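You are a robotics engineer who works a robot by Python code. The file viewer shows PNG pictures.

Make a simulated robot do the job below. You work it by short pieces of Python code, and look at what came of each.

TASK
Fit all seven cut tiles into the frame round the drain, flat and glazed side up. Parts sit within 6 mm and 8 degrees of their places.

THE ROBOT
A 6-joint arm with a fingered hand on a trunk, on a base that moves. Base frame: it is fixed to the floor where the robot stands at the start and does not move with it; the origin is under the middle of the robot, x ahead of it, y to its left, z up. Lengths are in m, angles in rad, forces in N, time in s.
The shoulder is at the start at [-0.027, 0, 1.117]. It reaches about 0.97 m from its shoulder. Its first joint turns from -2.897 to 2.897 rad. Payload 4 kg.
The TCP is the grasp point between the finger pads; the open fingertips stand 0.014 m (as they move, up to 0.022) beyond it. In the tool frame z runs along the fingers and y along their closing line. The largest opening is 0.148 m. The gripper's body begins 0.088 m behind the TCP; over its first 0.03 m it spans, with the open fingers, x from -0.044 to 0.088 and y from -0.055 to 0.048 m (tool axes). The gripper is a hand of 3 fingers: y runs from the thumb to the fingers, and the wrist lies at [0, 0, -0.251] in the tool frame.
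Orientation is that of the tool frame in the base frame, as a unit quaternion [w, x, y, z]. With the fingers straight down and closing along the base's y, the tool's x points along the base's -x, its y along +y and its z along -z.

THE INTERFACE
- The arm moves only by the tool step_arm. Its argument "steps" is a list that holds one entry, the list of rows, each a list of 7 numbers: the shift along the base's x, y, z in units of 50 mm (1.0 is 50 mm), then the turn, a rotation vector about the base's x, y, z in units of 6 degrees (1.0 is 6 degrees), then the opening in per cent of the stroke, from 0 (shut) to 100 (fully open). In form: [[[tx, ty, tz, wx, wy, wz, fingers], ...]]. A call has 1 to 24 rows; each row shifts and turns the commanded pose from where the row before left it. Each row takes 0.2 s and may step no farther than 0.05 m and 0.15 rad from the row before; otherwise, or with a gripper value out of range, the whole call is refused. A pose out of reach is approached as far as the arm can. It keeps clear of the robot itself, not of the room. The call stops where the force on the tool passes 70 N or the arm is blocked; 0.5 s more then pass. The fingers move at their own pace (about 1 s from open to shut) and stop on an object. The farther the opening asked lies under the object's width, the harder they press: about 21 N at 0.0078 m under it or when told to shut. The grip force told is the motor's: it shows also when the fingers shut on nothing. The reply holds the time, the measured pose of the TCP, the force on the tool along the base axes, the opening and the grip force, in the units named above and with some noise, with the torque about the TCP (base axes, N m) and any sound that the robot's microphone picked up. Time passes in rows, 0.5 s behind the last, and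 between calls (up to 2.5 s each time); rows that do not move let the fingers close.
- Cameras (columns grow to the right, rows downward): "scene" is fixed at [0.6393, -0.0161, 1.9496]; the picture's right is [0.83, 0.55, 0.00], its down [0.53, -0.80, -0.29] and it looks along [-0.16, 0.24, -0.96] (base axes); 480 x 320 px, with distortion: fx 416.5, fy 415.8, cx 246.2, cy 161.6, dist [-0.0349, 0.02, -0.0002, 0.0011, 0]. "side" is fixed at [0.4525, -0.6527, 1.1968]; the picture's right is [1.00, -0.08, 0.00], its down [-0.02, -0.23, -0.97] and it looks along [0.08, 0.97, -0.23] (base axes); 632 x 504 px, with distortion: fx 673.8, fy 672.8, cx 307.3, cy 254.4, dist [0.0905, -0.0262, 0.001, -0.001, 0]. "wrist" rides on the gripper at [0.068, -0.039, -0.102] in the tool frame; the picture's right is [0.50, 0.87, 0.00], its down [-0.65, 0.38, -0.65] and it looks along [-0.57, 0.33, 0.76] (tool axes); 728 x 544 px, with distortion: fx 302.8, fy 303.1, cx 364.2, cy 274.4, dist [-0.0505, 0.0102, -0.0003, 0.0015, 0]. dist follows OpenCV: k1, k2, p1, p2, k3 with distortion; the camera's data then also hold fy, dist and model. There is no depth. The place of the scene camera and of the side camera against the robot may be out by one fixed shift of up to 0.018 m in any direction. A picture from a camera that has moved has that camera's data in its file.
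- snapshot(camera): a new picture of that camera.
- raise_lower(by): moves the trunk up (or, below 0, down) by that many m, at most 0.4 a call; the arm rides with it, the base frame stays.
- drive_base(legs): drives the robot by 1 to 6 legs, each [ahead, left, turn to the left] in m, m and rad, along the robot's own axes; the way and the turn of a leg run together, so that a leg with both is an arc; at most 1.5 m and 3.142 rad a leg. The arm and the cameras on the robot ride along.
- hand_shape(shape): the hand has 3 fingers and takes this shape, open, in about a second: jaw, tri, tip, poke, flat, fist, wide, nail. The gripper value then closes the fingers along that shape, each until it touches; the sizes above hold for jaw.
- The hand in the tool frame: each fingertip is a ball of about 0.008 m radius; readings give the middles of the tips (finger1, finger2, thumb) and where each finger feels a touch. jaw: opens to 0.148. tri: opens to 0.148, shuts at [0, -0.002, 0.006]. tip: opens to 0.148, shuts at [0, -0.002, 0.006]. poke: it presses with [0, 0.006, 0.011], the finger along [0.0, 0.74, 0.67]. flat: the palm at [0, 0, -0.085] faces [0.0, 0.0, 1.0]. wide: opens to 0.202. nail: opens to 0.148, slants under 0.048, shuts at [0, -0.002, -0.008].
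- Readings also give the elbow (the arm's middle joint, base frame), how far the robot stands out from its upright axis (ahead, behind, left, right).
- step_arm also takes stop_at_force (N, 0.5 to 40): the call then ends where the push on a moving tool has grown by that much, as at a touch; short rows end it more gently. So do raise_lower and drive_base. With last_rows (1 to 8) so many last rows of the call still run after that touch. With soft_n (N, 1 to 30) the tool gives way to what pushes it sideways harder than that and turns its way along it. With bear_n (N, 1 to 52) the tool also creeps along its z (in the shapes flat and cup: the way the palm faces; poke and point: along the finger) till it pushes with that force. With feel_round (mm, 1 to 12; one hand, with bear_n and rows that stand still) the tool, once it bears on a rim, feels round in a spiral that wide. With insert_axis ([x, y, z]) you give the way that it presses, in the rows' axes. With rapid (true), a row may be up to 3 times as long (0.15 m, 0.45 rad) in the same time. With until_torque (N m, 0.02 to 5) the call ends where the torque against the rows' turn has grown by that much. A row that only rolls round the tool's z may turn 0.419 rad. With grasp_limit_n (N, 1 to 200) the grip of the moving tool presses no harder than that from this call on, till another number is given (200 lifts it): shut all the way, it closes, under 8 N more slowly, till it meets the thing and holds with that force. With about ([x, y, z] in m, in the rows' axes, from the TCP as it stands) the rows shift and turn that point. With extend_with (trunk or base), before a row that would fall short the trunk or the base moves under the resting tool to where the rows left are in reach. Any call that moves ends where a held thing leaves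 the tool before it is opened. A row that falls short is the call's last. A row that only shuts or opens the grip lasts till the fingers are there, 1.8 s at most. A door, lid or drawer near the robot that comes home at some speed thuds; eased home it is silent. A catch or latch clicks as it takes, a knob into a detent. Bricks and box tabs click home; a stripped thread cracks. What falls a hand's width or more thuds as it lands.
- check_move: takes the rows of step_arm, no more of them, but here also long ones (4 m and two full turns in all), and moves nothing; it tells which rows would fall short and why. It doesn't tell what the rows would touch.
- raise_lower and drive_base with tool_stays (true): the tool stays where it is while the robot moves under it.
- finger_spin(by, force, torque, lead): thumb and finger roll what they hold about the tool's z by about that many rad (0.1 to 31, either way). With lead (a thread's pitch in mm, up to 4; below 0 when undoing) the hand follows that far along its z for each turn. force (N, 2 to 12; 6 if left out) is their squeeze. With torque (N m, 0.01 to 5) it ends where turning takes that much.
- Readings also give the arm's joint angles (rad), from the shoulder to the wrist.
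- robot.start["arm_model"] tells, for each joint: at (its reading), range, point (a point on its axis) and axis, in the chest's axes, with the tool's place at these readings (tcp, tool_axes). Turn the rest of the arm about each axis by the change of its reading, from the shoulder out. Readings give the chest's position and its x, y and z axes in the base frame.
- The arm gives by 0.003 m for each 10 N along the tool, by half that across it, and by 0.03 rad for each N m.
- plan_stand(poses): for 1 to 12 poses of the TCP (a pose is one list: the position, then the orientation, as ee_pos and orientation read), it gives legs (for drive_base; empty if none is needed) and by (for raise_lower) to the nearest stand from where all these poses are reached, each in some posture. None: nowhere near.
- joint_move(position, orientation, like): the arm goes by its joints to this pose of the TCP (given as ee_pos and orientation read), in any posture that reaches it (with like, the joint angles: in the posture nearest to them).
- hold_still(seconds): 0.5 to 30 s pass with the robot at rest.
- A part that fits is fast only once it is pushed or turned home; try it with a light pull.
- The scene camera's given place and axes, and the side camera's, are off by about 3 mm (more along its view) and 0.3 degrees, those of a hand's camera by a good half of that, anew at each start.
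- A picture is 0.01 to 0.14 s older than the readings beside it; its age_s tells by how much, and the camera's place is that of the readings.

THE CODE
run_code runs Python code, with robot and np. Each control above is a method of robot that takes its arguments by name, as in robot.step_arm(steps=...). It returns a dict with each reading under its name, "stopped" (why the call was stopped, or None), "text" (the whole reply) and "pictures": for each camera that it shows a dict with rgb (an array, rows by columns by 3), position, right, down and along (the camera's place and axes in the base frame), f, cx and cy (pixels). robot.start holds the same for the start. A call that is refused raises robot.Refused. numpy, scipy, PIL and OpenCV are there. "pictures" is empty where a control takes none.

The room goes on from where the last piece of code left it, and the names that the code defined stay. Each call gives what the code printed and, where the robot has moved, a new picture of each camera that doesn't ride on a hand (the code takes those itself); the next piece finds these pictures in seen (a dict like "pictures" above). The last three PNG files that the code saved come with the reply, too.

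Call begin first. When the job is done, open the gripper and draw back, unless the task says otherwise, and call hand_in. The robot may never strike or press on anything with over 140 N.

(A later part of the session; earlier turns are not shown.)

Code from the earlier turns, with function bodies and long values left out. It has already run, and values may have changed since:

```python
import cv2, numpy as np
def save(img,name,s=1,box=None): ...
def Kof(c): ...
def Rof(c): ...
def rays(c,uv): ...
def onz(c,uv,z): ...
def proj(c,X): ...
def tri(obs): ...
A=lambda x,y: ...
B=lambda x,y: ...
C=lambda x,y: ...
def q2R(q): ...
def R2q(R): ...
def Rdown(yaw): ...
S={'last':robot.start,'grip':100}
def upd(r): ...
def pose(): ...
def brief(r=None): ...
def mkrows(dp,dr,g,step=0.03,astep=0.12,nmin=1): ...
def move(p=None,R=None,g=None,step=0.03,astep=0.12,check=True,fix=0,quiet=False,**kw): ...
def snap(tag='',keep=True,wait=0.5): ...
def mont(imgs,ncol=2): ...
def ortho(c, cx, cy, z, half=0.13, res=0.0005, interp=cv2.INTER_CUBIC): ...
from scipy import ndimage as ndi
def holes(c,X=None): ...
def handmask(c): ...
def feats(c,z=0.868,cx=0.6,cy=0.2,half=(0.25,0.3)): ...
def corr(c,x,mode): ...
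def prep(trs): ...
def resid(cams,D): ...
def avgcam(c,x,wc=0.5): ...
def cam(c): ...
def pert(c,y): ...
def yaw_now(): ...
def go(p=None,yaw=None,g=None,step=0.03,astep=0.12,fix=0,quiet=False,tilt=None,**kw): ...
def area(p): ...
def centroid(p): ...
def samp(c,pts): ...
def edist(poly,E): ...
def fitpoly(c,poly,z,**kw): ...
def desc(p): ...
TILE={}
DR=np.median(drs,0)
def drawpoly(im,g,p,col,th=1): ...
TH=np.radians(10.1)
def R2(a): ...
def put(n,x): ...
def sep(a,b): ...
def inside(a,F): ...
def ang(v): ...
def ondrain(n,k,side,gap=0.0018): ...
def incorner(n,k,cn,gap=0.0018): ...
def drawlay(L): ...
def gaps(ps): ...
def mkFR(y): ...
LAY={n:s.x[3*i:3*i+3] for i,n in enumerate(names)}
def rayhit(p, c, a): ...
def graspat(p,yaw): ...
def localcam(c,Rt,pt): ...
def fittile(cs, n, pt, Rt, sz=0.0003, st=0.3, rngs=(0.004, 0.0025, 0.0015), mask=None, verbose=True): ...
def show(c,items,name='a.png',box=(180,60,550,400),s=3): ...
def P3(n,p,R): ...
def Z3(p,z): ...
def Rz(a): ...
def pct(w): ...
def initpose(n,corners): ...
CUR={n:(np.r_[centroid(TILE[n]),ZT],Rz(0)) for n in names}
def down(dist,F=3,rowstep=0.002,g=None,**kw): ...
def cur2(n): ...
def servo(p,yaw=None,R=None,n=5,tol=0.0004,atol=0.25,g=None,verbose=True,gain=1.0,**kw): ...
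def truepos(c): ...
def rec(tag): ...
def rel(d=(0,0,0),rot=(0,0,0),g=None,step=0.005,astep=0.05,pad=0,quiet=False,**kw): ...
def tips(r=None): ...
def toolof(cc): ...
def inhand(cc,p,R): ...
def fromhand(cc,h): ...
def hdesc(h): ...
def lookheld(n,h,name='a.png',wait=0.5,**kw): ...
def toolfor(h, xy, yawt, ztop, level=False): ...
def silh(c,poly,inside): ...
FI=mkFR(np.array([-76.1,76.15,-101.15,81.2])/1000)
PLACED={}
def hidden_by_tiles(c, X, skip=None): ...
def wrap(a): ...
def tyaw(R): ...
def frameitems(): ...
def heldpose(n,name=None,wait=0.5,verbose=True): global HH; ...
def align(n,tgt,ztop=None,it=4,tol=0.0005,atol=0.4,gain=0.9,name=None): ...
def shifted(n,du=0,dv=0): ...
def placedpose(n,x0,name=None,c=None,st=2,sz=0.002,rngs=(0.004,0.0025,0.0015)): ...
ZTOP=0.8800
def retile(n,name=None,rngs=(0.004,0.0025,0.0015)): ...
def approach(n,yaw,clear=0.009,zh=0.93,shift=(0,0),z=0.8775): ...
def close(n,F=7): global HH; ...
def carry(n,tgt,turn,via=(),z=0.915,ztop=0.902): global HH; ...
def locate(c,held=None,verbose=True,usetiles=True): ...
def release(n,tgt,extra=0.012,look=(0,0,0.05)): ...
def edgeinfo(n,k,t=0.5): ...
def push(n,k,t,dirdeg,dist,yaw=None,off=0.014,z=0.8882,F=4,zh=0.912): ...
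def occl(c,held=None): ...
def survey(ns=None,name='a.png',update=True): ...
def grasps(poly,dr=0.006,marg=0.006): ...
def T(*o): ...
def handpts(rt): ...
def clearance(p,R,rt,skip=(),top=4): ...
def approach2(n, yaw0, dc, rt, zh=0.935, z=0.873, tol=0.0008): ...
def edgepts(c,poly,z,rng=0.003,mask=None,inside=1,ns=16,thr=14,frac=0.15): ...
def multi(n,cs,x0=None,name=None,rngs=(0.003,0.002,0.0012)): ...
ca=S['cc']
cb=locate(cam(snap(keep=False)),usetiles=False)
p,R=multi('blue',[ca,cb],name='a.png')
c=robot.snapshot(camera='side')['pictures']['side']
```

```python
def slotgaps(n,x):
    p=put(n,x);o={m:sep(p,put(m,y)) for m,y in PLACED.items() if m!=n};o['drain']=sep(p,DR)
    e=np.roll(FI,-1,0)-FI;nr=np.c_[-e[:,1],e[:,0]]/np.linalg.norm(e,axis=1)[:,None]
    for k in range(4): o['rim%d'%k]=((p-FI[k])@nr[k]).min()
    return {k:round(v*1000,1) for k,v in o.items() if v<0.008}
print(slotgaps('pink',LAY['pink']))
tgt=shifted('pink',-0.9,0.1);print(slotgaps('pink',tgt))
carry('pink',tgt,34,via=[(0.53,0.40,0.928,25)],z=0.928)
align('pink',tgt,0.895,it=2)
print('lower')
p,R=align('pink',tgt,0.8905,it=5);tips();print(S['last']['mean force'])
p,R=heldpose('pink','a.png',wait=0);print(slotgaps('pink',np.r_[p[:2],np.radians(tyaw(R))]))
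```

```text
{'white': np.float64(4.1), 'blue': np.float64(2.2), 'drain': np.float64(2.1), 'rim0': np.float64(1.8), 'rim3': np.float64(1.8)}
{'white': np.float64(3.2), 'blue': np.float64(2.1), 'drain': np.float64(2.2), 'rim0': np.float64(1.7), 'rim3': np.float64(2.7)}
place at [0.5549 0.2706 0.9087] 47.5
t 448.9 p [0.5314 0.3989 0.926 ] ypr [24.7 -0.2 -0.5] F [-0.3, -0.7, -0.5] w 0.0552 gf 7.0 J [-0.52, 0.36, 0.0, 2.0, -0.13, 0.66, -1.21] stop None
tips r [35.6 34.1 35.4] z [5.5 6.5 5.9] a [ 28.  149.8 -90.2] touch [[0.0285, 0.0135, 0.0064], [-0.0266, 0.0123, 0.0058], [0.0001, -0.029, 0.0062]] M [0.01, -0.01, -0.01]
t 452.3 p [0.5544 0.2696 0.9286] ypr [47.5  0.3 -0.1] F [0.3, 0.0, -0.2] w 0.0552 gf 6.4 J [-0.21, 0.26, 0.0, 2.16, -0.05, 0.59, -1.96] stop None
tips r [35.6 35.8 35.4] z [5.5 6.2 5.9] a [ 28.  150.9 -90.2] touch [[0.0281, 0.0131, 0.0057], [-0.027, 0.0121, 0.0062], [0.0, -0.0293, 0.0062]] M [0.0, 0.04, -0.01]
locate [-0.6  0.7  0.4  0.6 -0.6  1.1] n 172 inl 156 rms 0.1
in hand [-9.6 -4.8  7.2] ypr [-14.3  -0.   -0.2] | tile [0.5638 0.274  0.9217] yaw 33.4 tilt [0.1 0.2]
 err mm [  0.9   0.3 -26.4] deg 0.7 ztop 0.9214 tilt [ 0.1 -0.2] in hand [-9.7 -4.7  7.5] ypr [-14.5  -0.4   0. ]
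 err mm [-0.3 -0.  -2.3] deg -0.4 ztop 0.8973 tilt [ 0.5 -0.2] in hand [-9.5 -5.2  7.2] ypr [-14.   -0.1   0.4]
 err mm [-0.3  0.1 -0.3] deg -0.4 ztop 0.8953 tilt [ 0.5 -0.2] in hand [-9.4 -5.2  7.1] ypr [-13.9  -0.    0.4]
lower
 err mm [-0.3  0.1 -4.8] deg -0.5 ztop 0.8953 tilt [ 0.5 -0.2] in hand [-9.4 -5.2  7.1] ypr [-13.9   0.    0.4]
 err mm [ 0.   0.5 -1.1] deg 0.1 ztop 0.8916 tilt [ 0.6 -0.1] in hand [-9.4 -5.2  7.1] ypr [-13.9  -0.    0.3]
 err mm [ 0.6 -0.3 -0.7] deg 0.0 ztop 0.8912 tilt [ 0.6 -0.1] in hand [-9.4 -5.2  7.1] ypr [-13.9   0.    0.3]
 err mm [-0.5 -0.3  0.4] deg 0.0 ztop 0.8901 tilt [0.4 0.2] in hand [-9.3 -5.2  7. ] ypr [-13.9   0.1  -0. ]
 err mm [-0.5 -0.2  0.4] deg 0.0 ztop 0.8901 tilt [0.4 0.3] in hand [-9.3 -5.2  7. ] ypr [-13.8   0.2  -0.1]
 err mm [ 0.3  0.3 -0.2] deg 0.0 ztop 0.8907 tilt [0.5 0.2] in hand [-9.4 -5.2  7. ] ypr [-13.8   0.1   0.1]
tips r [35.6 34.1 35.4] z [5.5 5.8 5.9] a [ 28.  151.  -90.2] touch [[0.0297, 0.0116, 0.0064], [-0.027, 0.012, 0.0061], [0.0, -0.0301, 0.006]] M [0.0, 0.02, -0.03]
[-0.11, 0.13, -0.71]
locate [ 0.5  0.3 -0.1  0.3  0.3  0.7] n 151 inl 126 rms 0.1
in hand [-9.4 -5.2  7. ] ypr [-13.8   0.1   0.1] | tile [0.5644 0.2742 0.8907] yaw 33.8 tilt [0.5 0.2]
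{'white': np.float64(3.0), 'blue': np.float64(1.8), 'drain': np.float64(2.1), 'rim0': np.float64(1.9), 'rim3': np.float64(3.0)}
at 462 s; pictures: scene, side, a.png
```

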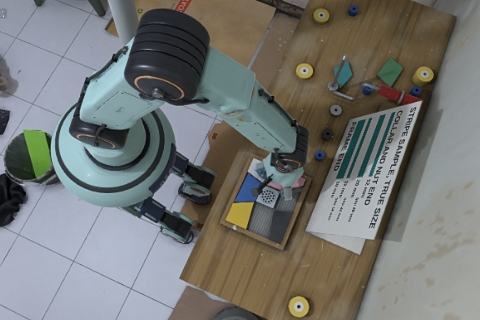

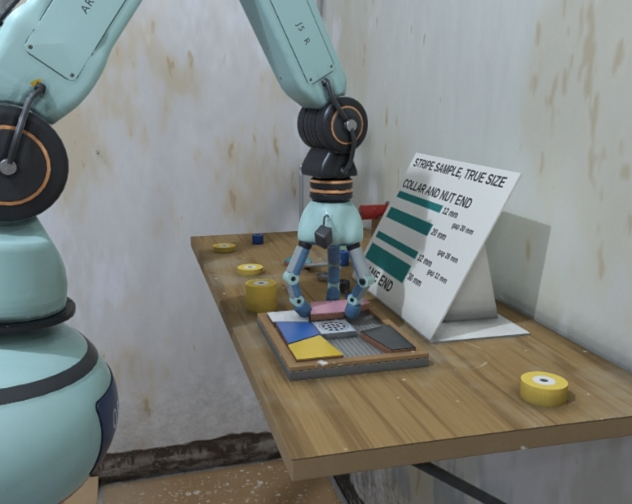

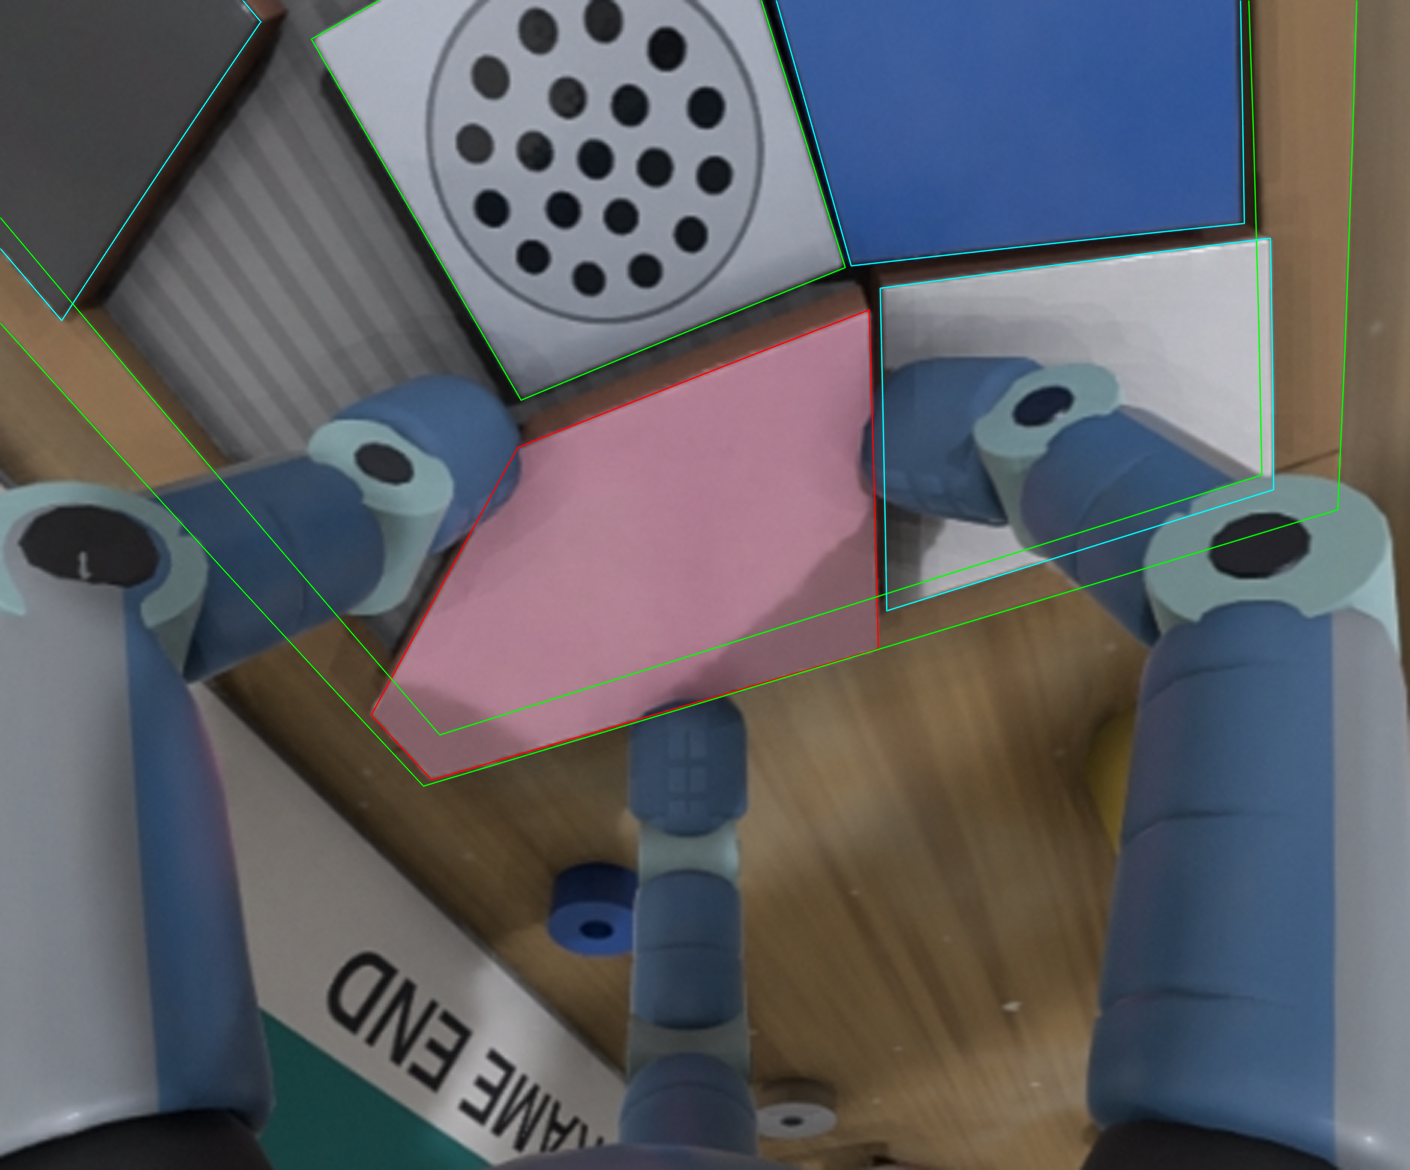

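```python
release('pink',tgt,extra=0.012,look=(-0.005,-0.01,0.05))
```

```text
t 462.9 p [0.5546 0.2704 0.8977] ypr [47.6  0.1 -0.2] F [0.1, -0.5, -0.1] w 0.0666 gf 0.2 J [-0.21, 0.34, 0.0, 2.17, -0.06, 0.51, -1.96] stop None
tips r [42.1 41.5 42.4] z [5.9 5.4 6.1] a [ 30.9 150.9 -90.4] touch None M [-0.01, 0.0, 0.02]
locate [ 0.6  0.3 -0.1  0.2 -1.1 -0.4] n 186 inl 157 rms 0.11
pink pose [0.5642 0.2747 0.88  ] ypr [34.3 -0.3 -0.2] inl [20, 19, 20, 20, 20] rms 0.05
  off u,v [-1.3  0.4] deg 0.5 corner z [-0.3 -0.7 -0.5 -0.3 -0.2]
locate [ 0.1 -0.1 -0.1  0.6 -0.5 -0.3] n 210 inl 193 rms 0.09
pink pose [0.5642 0.2748 0.8797] ypr [34.3 -0.6 -0.3] inl [20, 20, 20, 20, 20] rms 0.05
  off u,v [-1.3  0.5] deg 0.5 corner z [-0.3 -1.1 -0.9 -0.4 -0.2]
at 466 s; pictures: scene, side, a.png
```

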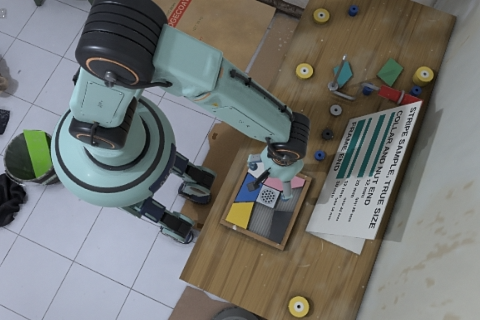

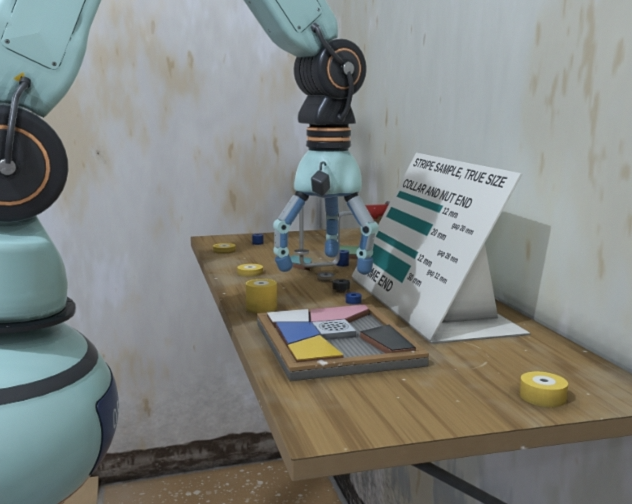

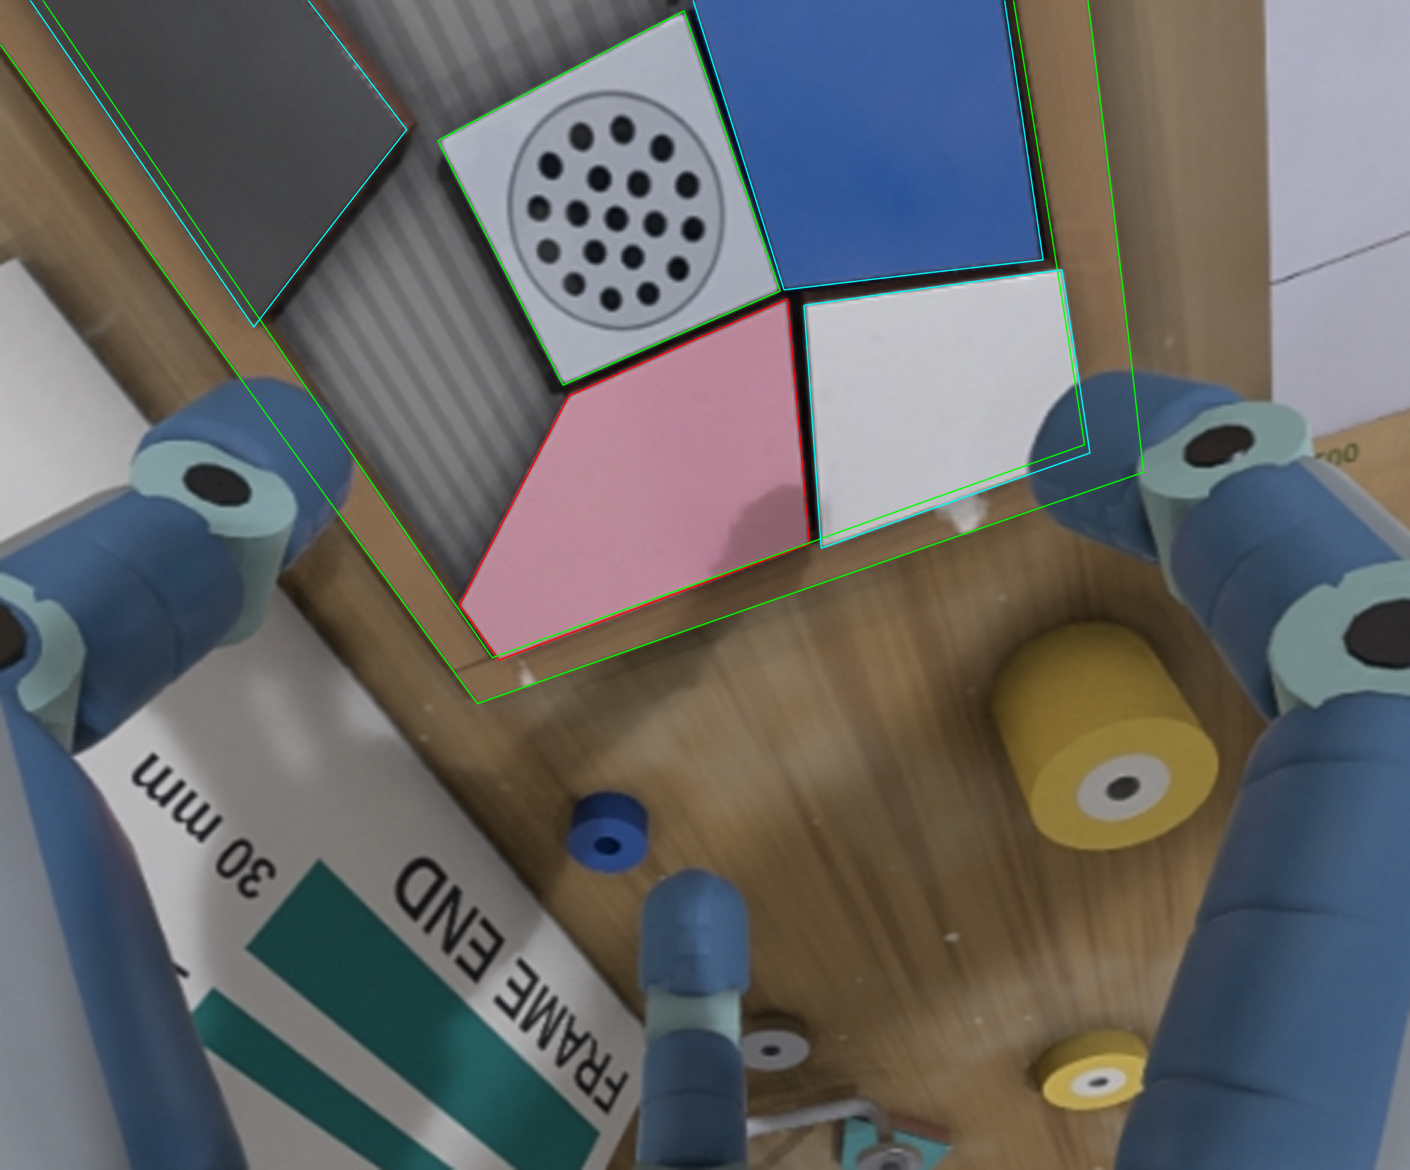

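```python
for n in('teal','green'): print(n,slotgaps(n,LAY[n]))
gs=[g_ for g_ in grasps(TILE['teal'],0.0075) if g_['edges']==[1,0,2] and 84<=g_['yaw']<=104]
for g_ in gs:
    print(g_,clearance(np.r_[centroid(TILE['teal'])+np.array(g_['dc'])/1000,0.875],Rdown(g_['yaw']-240),max(g_['r'])/1000+0.005,top=3))
for g_ in grasps(TILE['green'],0.003):
    if g_['yaw'] in(52,56,60,112,116,0) and len(set(g_['edges']))==3: print(g_,clearance(np.r_[centroid(TILE['green'])+np.array(g_['dc'])/1000,0.875],Rdown(g_['yaw']-120),max(g_['r'])/1000+0.005,top=3))
go([0.53,0.22,1.05],-30,step=0.02)
go([0.53,0.20,1.14],-30,step=0.02)
r=upd(robot.drive_base(legs=[[0.01,0.21,0.0]]));brief();print(r['robot x, y, heading'],r['chest position'])
```

```text
teal {'grey': np.float64(4.1), 'pink': np.float64(3.3), 'drain': np.float64(2.1), 'rim3': np.float64(1.8)}
green {'yellow': np.float64(4.1), 'grey': np.float64(3.3), 'blue': np.float64(2.2), 'drain': np.float64(2.1), 'rim2': np.float64(1.9)}
{'yaw': 84, 'edges': [1, 0, 2], 'ang': [8, -41, 3], 'r': [31.5, 34.8, 34.5], 'marg': [17, 9, 6], 'dc': [-4.0, 7.0]} [('spacer2', 11), ('rod', 17), ('collar', 23)]
{'yaw': 86, 'edges': [1, 0, 2], 'ang': [10, -39, 5], 'r': [30.9, 34.4, 34.4], 'marg': [19, 11, 6], 'dc': [-4.0, 6.0]} [('spacer2', 11), ('rod', 16), ('collar', 21)]
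{'yaw': 88, 'edges': [1, 0, 2], 'ang': [12, -37, 7], 'r': [30.0, 34.3, 34.3], 'marg': [21, 13, 6], 'dc': [-4.0, 4.5]} [('spacer2', 11), ('rod', 14), ('collar', 18)]
{'yaw': 90, 'edges': [1, 0, 2], 'ang': [14, -35, 9], 'r': [29.9, 34.5, 33.8], 'marg': [23, 15, 6], 'dc': [-3.5, 3.5]} [('spacer2', 11), ('rod', 13), ('collar', 15)]
{'yaw': 92, 'edges': [1, 0, 2], 'ang': [16, -33, 11], 'r': [29.4, 34.2, 33.8], 'marg': [25, 17, 6], 'dc': [-3.5, 2.5]} [('spacer2', 11), ('rod', 11), ('collar', 12)]
{'yaw': 94, 'edges': [1, 0, 2], 'ang': [18, -31, 13], 'r': [30.1, 35.6, 32.4], 'marg': [28, 17, 6], 'dc': [-2.0, 1.5]} [('collar', 8), ('spacer2', 10), ('rod', 11)]
{'yaw': 96, 'edges': [1, 0, 2], 'ang': [20, -29, 15], 'r': [28.2, 34.1, 34.0], 'marg': [28, 21, 6], 'dc': [-3.5, 0.0]} [('collar', 7), ('rod', 9), ('spacer2', 12)]
{'yaw': 98, 'edges': [1, 0, 2], 'ang': [22, -27, 17], 'r': [28.2, 34.4, 33.7], 'marg': [30, 23, 6], 'dc': [-3.0, -1.0]} [('collar', 4), ('rod', 9), ('spacer2', 12)]
{'yaw': 100, 'edges': [1, 0, 2], 'ang': [24, -25, 19], 'r': [28.5, 35.3, 32.8], 'marg': [32, 24, 6], 'dc': [-2.0, -2.0]} [('collar', 0), ('rod', 8), ('spacer2', 11)]
{'yaw': 102, 'edges': [1, 0, 2], 'ang': [26, -23, 21], 'r': [28.6, 35.7, 32.6], 'marg': [31, 25, 6], 'dc': [-1.5, -3.0]} [('collar', -3), ('rod', 5), ('wire1', 9)]
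{'yaw': 0, 'edges': [1, 3, 2], 'ang': [-24, 32, 14], 'r': [35.6, 35.5, 35.7], 'marg': [34, 22, 22], 'dc': [0.5, -7.5]} [('roll4', 4), ('spacer2', 13), ('spacer3', 40)]
{'yaw': 52, 'edges': [1, 0, 3], 'ang': [28, 6, -36], 'r': [36.4, 36.8, 36.8], 'marg': [22, 21, 27], 'dc': [1.5, 6.5]} [('spacer3', 16), ('roll4', 40), ('spacer2', 54)]
{'yaw': 56, 'edges': [1, 0, 3], 'ang': [32, 10, -32], 'r': [36.6, 36.4, 36.3], 'marg': [21, 23, 30], 'dc': [0.5, 7.5]} [('spacer3', 14), ('roll4', 36), ('spacer2', 51)]
{'yaw': 60, 'edges': [1, 0, 3], 'ang': [36, 14, -28], 'r': [36.4, 36.3, 36.6], 'marg': [20, 19, 33], 'dc': [-1.0, 8.5]} [('spacer3', 15), ('roll4', 32), ('spacer2', 49)]
{'yaw': 112, 'edges': [2, 1, 3], 'ang': [6, -32, 24], 'r': [35.3, 35.3, 35.8], 'marg': [24, 29, 25], 'dc': [-2.0, -6.5]} [('roll4', 6), ('spacer2', 8), ('spacer3', 34)]
{'yaw': 116, 'edges': [2, 1, 3], 'ang': [10, -28, 28], 'r': [35.5, 35.7, 35.3], 'marg': [26, 31, 23], 'dc': [-0.5, -7.0]} [('roll4', 5), ('spacer2', 10), ('spacer3', 37)]
t 469.1 p [0.5303 0.2213 1.0488] ypr [-30.2  -0.3   0.3] F [-0.6, -0.1, -0.7] w 0.1015 gf 0.0 J [-0.11, -0.06, 0.0, 2.17, -0.02, 0.89, -0.74] stop None
t 470.6 p [0.5293 0.1995 1.1416] ypr [-30.1  -0.1  -0. ] F [-0.6, 0.3, 0.1] w 0.1018 gf 0.1 J [-0.05, -0.18, 0.0, 2.01, -0.01, 1.17, -0.81] stop None
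t 473.3 p [0.5019 0.403  1.1419] ypr [-30.3  -0.1  -0. ] F [0.7, 0.1, 0.5] w 0.1018 gf 0.0 J [-0.05, -0.18, 0.0, 2.01, -0.01, 1.17, -0.81] stop None
[0.1805, 0.3305, 0.181] [0.1258, 0.3177, 1.1222]
at 473 s; pictures: scene, side
```

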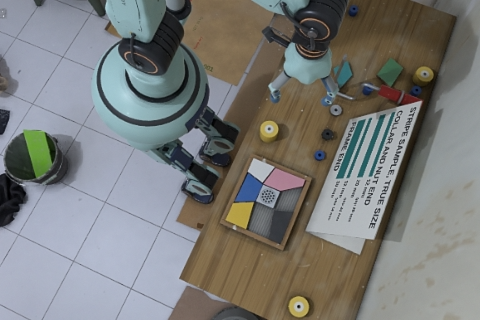

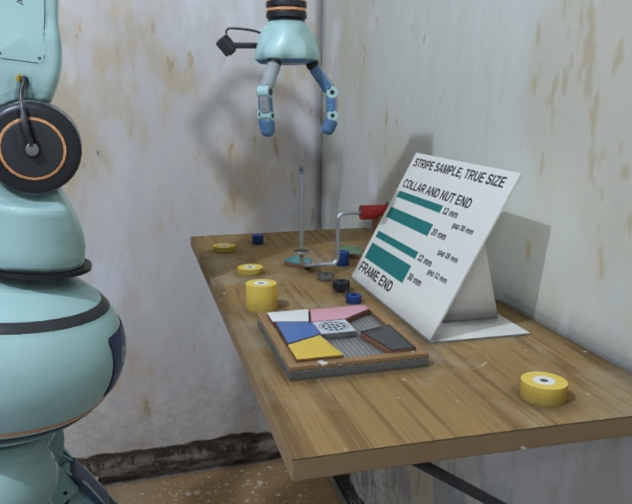

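```python
route=[(0.647,0.719),(0.52,0.715),(0.425,0.63),(0.425,0.52),(0.52,0.39),(0.55,0.25)]
for a,b in zip(route[:-1],route[1:]):
    print(a,b,min((clearance(np.r_[q,0.93],Rdown(-6),0.036,top=1)[0] for q in np.linspace(a,b,15)),key=lambda t:t[1]))
go([0.62,0.71,1.14],-6,g=pct(0.065),step=0.025)
go([0.64,0.719,1.0],-6,step=0.02)
approach2('green',-6,(-1.2,-6.8),0.0408)
```

```text
(0.647, 0.719) (0.52, 0.715) ('handle', 38)
(0.52, 0.715) (0.425, 0.63) ('roll2', 45)
(0.425, 0.63) (0.425, 0.52) ('rod', 37)
(0.425, 0.52) (0.52, 0.39) ('roll1', 18)
(0.52, 0.39) (0.55, 0.25) ('roll1', 20)
t 476.6 p [0.6191 0.7102 1.1422] ypr [-6.1  0.3 -0.1] F [0.3, 0.4, -0.9] w 0.065 gf 0.0 J [-0.55, 0.53, 0.0, 1.02, -0.07, 1.47, -0.73] stop None
t 478.6 p [0.642  0.7186 0.9986] ypr [-6.2  0.1  0.1] F [0.0, -0.3, 0.3] w 0.065 gf 0.0 J [-0.52, 0.67, 0.0, 1.18, -0.07, 1.16, -0.74] stop None
clear [('roll4', 5), ('spacer2', 9), ('spacer3', 36), ('handle', 49)]
t 480.2 p [0.646  0.7195 0.934 ] ypr [-5.6 -0.2 -0.4] F [-0.2, 0.6, 0.3] w 0.065 gf 0.0 J [-0.52, 0.76, 0.0, 1.22, -0.09, 1.04, -0.74] stop None
green pose [0.6488 0.7254 0.8681] ypr [-0.1 -0.1 -0.1] inl [14, 17, 19, 19] rms 0.11
green pose [0.6478 0.7258 0.8685] ypr [-0.1 -0.3  0.1] inl [19, 14, 19, 19] rms 0.11
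 err [  0.8   1.  -11. ]
green pose [0.6492 0.7264 0.8684] ypr [-0.2 -0.3  0.1] inl [20, 13, 15, 20] rms 0.13
 err [-0.8 -0.2 -4.3]
green pose [0.6479 0.7259 0.8681] ypr [-0.1 -0.1 -0.1] inl [20, 17, 19, 19] rms 0.11
 err [ 0.5 -0.5 -0. ]
green pose [0.6479 0.7259 0.8681] ypr [-0.  -0.1 -0.1] inl [20, 17, 20, 19] rms 0.13
last step [  0.5  -0.5 -15.1]
t 488.3 p [0.6469 0.7183 0.8746] ypr [-6.1 -0.   0.2] F [0.1, 0.3, 1.0] w 0.065 gf 0.0 J [-0.5, 0.84, 0.0, 1.24, -0.08, 0.94, -0.74] stop stopped in row 8: the force on the tool changed by as much as was asked; the commanded pose now lies on the row's line, as far along as the tool got
tips r [40.5 39.7 39.6] z [5.8 5.8 5.9] a [ 29.1 150.1 -90.6] touch [None, [-0.0357, 0.0199, 0.0153], None] M [0.03, -0.07, 0.0]
green pose [0.6476 0.7251 0.8679] ypr [-0.1 -0.1 -0.1] inl [20, 20, 20, 19] rms 0.09
in hand [0.2 7.4 7. ] ypr [ 6.  -0.1 -0.4]
[(np.float64(36.3), 1, 30, -30), (np.float64(34.8), 3, 25, 26), (np.float64(34.9), 2, 27, 8)]
at 489 s; pictures: scene, side, a.png
```

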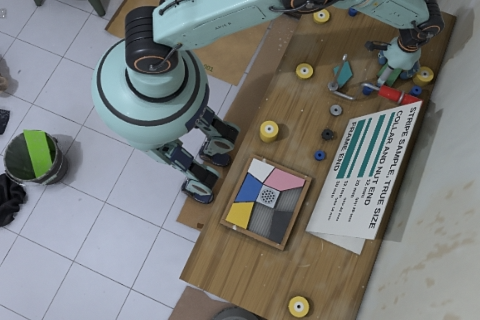

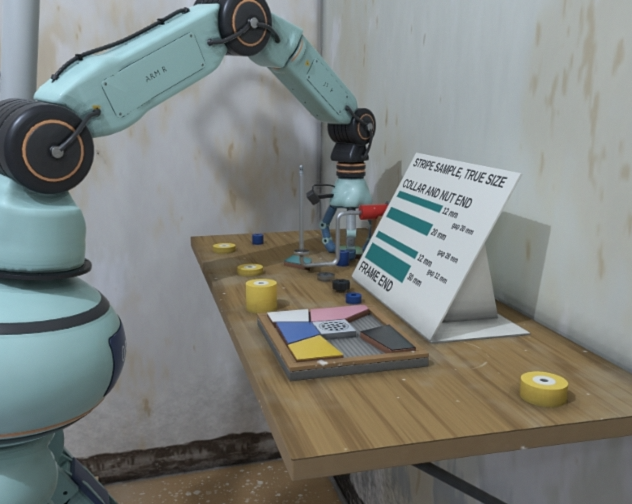

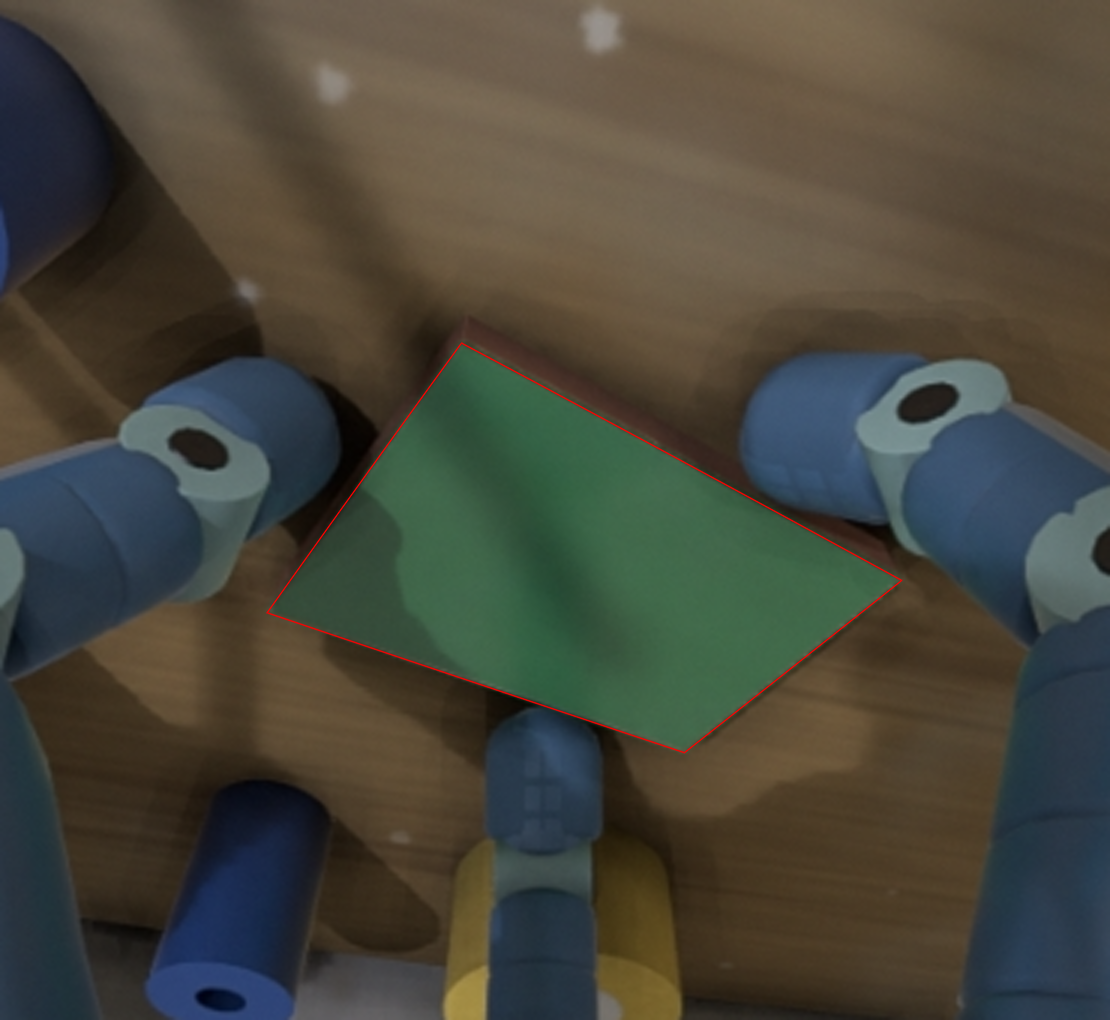

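```python
rel((0,0,-0.0004),quiet=True);CUR['green']=retile('green')
close('green')
```

```text
green pose [0.6476 0.7251 0.8679] ypr [-0.1 -0.1 -0.1] inl [20, 20, 20, 20] rms 0.08
t 490.9 p [0.6471 0.7184 0.8743] ypr [-6.  -0.1  0.3] F [1.3, 0.5, 2.6] w 0.0542 gf 6.9 J [-0.5, 0.84, 0.0, 1.24, -0.08, 0.94, -0.74] stop None
tips r [35.5 35.9 32.6] z [5.3 5.6 5.2] a [ 28.9 150.3 -89.8] touch [[0.0245, 0.017, 0.006], [-0.027, 0.017, 0.0075], [-0.0012, -0.0268, 0.0041]] M [0.05, -0.01, -0.04]
green pose [0.6486 0.7266 0.8679] ypr [-0.1 -0.1 -0.2] inl [20, 16, 13, 17] rms 0.13
in hand [-0.4  8.9  6.6] ypr [ 5.9 -0.  -0.6]
t 492.4 p [0.647  0.7183 0.8802] ypr [-6.  -0.   0.3] F [0.2, -0.2, 0.3] w 0.0542 gf 7.3 J [-0.5, 0.83, 0.0, 1.24, -0.08, 0.95, -0.74] stop None
tips r [35.5 35.2 32.6] z [5.3 5.9 5.2] a [ 28.9 150.  -89.8] touch [[0.025, 0.0169, 0.0053], [-0.0253, 0.017, 0.006], [-0.0011, -0.0267, 0.0048]] M [0.01, -0.02, -0.01]
green pose [0.647  0.7275 0.8739] ypr [-0.   0.1 -0.8] inl [20, 15, 13, 18] rms 0.14
in hand [-0.2  9.2  6.7] ypr [ 6.1 -0.  -1. ]
green pose [0.6471 0.7274 0.8739] ypr [-0.5  0.  -0.4] inl [20, 16, 13, 17] rms 0.15
in hand [-0.3  9.2  6.6] ypr [ 5.7 -0.1 -0.6]
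tips r [35.1 35.7 33.6] z [4.5 5.9 5.7] a [ 30.3 151.8 -90.7] touch [[0.0251, 0.0184, 0.0058], [-0.0251, 0.017, 0.0065], [-0.0011, -0.0278, 0.0057]] M [-0.04, -0.01, -0.01]
[0.02, -0.08, -0.63]
at 495 s; pictures: scene, side, a.png
```

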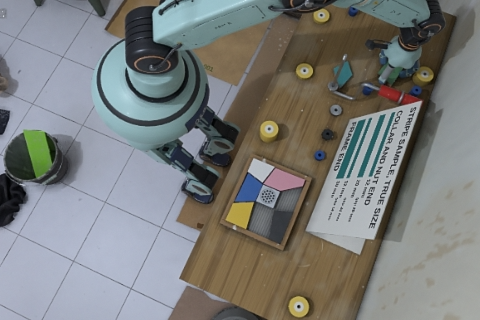

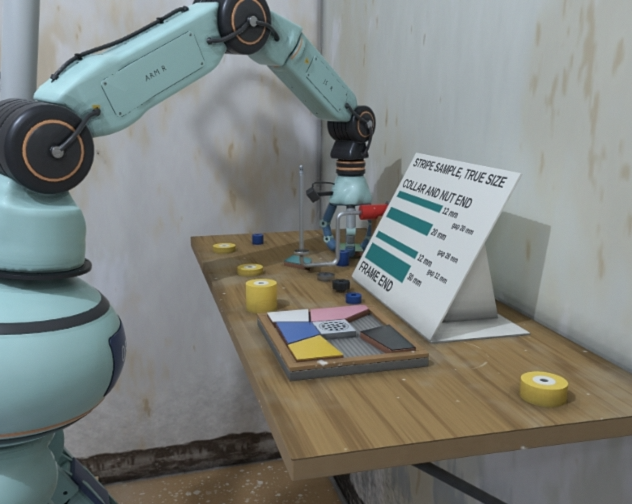

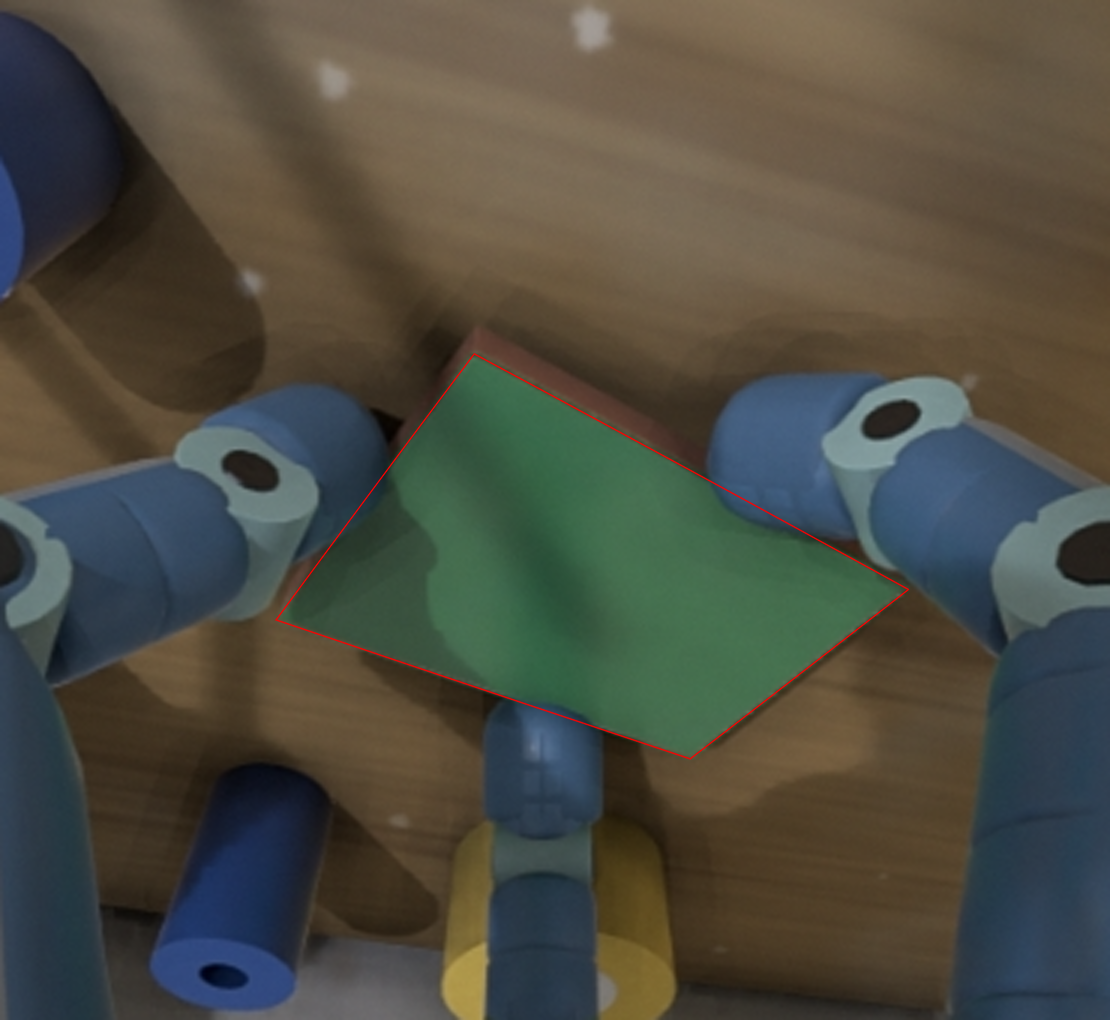

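```python
tgt=shifted('green',-0.3,0.1);print(slotgaps('green',tgt))
carry('green',tgt,24,via=[(0.52,0.718,0.928,-6),(0.43,0.635,0.928,-6),(0.43,0.52,0.928,-6),(0.52,0.39,0.928,0)],z=0.928)
align('green',tgt,0.895,it=2)
print('lower')
p,R=align('green',tgt,0.8903,it=5);tips();print(S['last']['mean force'])
p,R=heldpose('green','a.png',wait=0);print(slotgaps('green',np.r_[p[:2],np.radians(tyaw(R))]))
```

```text
{'yellow': np.float64(3.8), 'grey': np.float64(3.5), 'blue': np.float64(1.9), 'drain': np.float64(2.0), 'rim2': np.float64(2.0)}
place at [0.5733 0.1464 0.9086] 18.1
t 499.9 p [0.5234 0.7183 0.926 ] ypr [-6.3  0.2 -0.1] F [-0.4, -0.1, -1.0] w 0.0526 gf 7.4 J [-0.66, 0.56, 0.0, 1.66, -0.11, 0.82, -0.55] stop None
tips r [35.1 34.8 33.6] z [4.5 5.9 5.7] a [ 30.3 149.2 -90.7] touch [[0.025, 0.0185, 0.0046], [-0.0259, 0.0166, 0.006], [-0.0004, -0.0273, 0.006]] M [-0.04, -0.01, -0.02]
t 502.6 p [0.4278 0.6351 0.9289] ypr [-6.1  0.2  0. ] F [-0.1, 0.3, -1.0] w 0.0526 gf 6.9 J [-0.69, 0.31, 0.0, 2.12, -0.15, 0.61, -0.48] stop None
tips r [35.1 34.8 33.6] z [4.5 5.9 5.7] a [ 30.3 149.2 -90.7] touch [[0.0248, 0.0181, 0.0048], [-0.0248, 0.0178, 0.0064], [-0.0011, -0.0266, 0.0059]] M [-0.02, -0.01, 0.0]
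t 505.0 p [0.4286 0.5194 0.927 ] ypr [-5.7  0.  -0.3] F [-0.8, 0.1, -0.7] w 0.0526 gf 7.4 J [-0.46, 0.16, 0.0, 2.37, -0.14, 0.49, -0.71] stop None
tips r [35.1 34.8 33.6] z [4.5 5.9 5.7] a [ 30.3 149.2 -90.7] touch [[0.0245, 0.0179, 0.0053], [-0.025, 0.0175, 0.0062], [-0.0008, -0.027, 0.0056]] M [0.01, 0.0, -0.02]
t 508.2 p [0.5206 0.3918 0.9285] ypr [-0.  -0.1 -0.1] F [-0.2, 0.8, -0.5] w 0.0524 gf 6.9 J [-0.0, 0.2, 0.0, 2.26, -0.0, 0.53, -1.38] stop None
tips r [35.1 34.8 33.6] z [4.5 5.9 5.7] a [ 30.3 149.2 -90.7] touch [[0.0256, 0.018, 0.0052], [-0.0245, 0.0184, 0.0063], [-0.0011, -0.0272, 0.0063]] M [0.02, 0.03, 0.02]
t 514.2 p [0.5726 0.1475 0.9288] ypr [18.1 -0.   0.5] F [0.3, -1.1, -0.4] w 0.0524 gf 7.0 J [0.6, 0.38, 0.0, 1.99, 0.14, 0.67, -2.41] stop None
tips r [35.1 35.8 33.6] z [4.5 5.4 5.7] a [ 30.3 149.6 -90.7] touch [[0.025, 0.0174, 0.0047], [-0.0248, 0.0182, 0.0059], [-0.0003, -0.0255, 0.0059]] M [0.0, 0.01, 0.02]
locate [ 0.5 -0.3  0.2  0.7 -0.5  2.3] n 248 inl 232 rms 0.12
in hand [-0.6 10.   7.2] ypr [ 5.6 -0.6 -0.6] | tile [0.5695 0.1557 0.9217] yaw 23.7 tilt [-0.7  0. ]
 err mm [  1.3  -0.5 -26.6] deg -0.1 ztop 0.9216 tilt [-0.9 -0.1] in hand [-0.6 10.   7.3] ypr [ 5.8 -0.7 -0.4]
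 err mm [-0.2 -1.  -2.2] deg 0.2 ztop 0.8972 tilt [-0.5  0.1] in hand [-0.9 10.1  7.2] ypr [ 5.5 -0.3 -0.6]
 err mm [-1.1  0.3 -0.2] deg 0.1 ztop 0.8952 tilt [-0.5  0.1] in hand [-0.9 10.   7.3] ypr [ 5.6 -0.3 -0.5]
lower
 err mm [-1.2  0.2 -4.7] deg 0.0 ztop 0.8950 tilt [-0.7 -0.2] in hand [-1.  10.1  7.5] ypr [ 5.7 -0.6 -0.3]
 err mm [ 0.  -0.2 -0.4] deg 0.0 ztop 0.8907 tilt [-0.7 -0.2] in hand [-1.1 10.1  7.6] ypr [ 5.7 -0.6 -0.3]
tips r [35.1 35.8 33.6] z [4.5 5.4 5.7] a [ 30.3 149.6 -90.7] touch [[0.0237, 0.0181, 0.0048], [-0.0245, 0.0187, 0.0056], [-0.0009, -0.0259, 0.0065]] M [-0.03, -0.02, -0.01]
[-0.24, 0.28, -0.34]
locate [-0.8  0.1 -0.6 -0.3 -0.1  2.1] n 264 inl 217 rms 0.13
in hand [-1.1 10.1  7.6] ypr [ 5.7 -0.6 -0.3] | tile [0.5706 0.1554 0.8907] yaw 23.7 tilt [-0.6 -0.2]
{'yellow': np.float64(3.8), 'grey': np.float64(3.5), 'blue': np.float64(1.9), 'drain': np.float64(1.8), 'rim2': np.float64(2.2)}
at 520 s; pictures: scene, side, a.png
```

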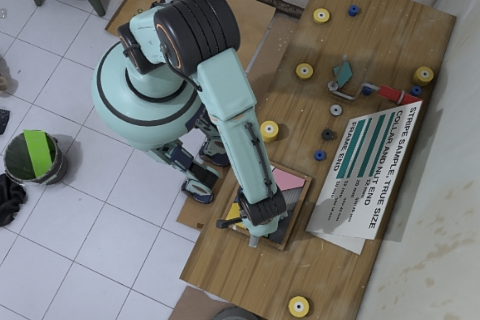

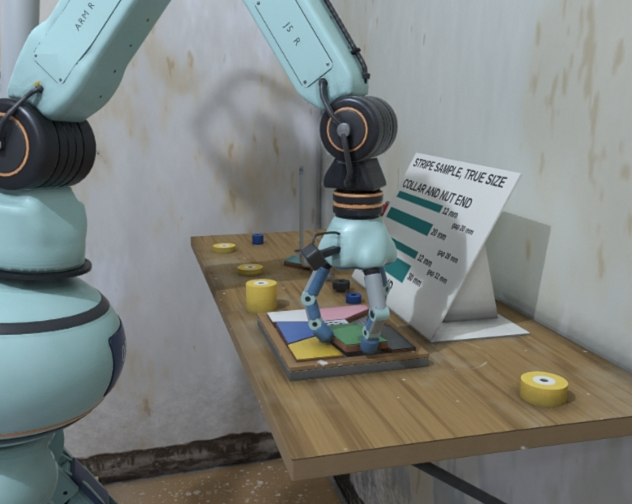

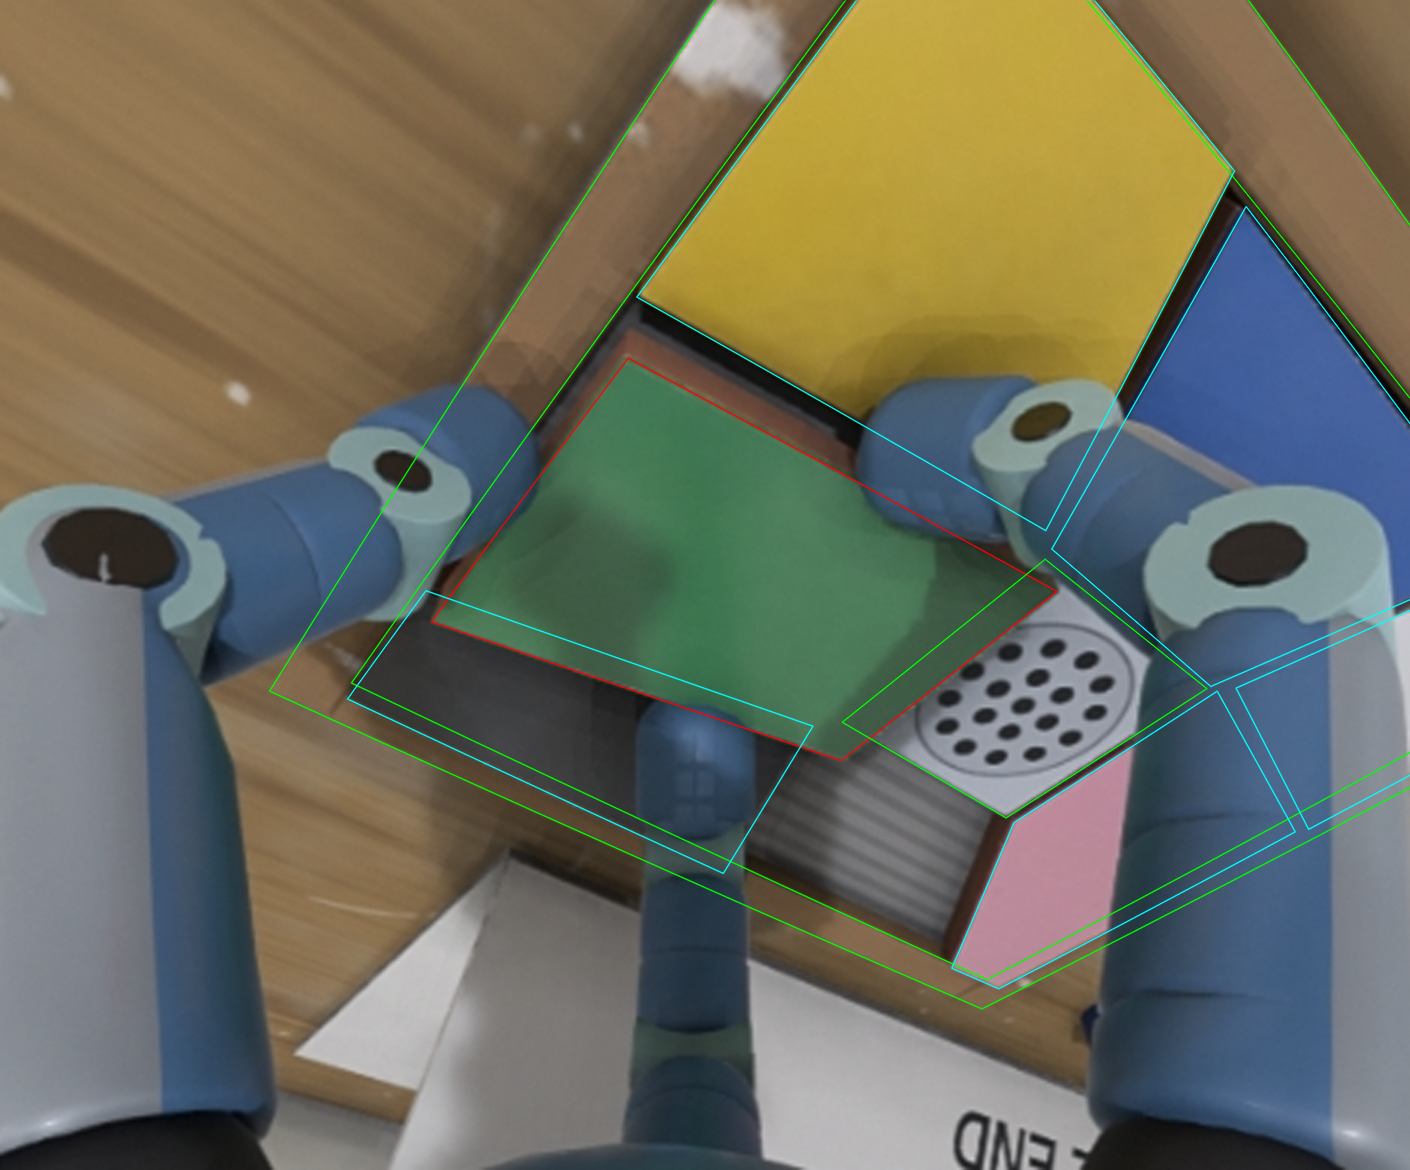

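```python
tgt=shifted('green',-0.3,-0.5)
p,R=align('green',tgt,0.8897,it=4,tol=0.0004);tips();print(S['last']['mean force']);g_=slotgaps('green',np.r_[p[:2],np.radians(tyaw(R))]);print(g_)
if min(g_.values())>1.0: release('green',tgt,extra=0.012,look=(0,0.01,0.05))
```

```text
err mm [ 0.1 -0.7 -1.1] deg -0.0 ztop 0.8908 tilt [-0.6 -0.3] in hand [-1.1 10.1  7.6] ypr [ 5.7 -0.6 -0.3]
 err mm [ 0.  -0.8 -0.8] deg -0.1 ztop 0.8905 tilt [-0.6 -0.3] in hand [-1.1 10.1  7.7] ypr [ 5.8 -0.5 -0.2]
 err mm [0.  1.2 0.3] deg -0.1 ztop 0.8894 tilt [-0.7 -0.3] in hand [-1.2 10.1  7.7] ypr [ 5.8 -0.6 -0.2]
 err mm [-0.3 -0.3  0.5] deg -0.1 ztop 0.8892 tilt [-0.6 -0.3] in hand [-1.1 10.1  7.7] ypr [ 5.8 -0.6 -0.2]
 err mm [ 0.6  0.4 -0.3] deg -0.0 ztop 0.8900 tilt [-0.6 -0.2] in hand [-1.1 10.1  7.6] ypr [ 5.8 -0.5 -0.2]
tips r [35.1 35.8 33.6] z [4.5 5.4 5.7] a [ 30.3 149.6 -90.7] touch [[0.0242, 0.0185, 0.0051], [-0.0258, 0.0177, 0.0059], [-0.0012, -0.0258, 0.0058]] M [-0.01, 0.01, -0.01]
[-0.15, 0.31, -0.89]
{'yellow': np.float64(3.0), 'grey': np.float64(4.3), 'blue': np.float64(2.4), 'drain': np.float64(2.9), 'rim2': np.float64(1.2)}
t 525.7 p [0.5726 0.1448 0.8978] ypr [17.8  0.1  0.3] F [-0.1, 0.0, -0.3] w 0.0641 gf 0.1 J [0.6, 0.44, 0.0, 1.99, 0.15, 0.6, -2.42] stop None
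tips r [40.5 40.3 39.4] z [6.4 6.  6.7] a [ 28.8 149.5 -89.6] touch None M [0.02, 0.01, 0.0]
locate [-0.   0.1  0.   1.1 -0.6  2.7] n 277 inl 217 rms 0.12
green pose [0.569  0.156  0.8801] ypr [24.5  0.2 -0.4] inl [20, 15, 20, 20] rms 0.08
  off u,v [-1.8  1.1] deg 0.8 corner z [-0.6 -0.4 -0.  -0.3]
locate [-0.2 -0.1  0.2  0.6 -1.6  1.5] n 327 inl 315 rms 0.09
green pose [0.5689 0.1558 0.8799] ypr [24.5 -0.5 -0.6] inl [20, 20, 20, 20] rms 0.07
  off u,v [-1.9  1. ] deg 0.8 corner z [-0.8 -1.1 -0.2  0.1]
at 529 s; pictures: scene, side, a.png
```

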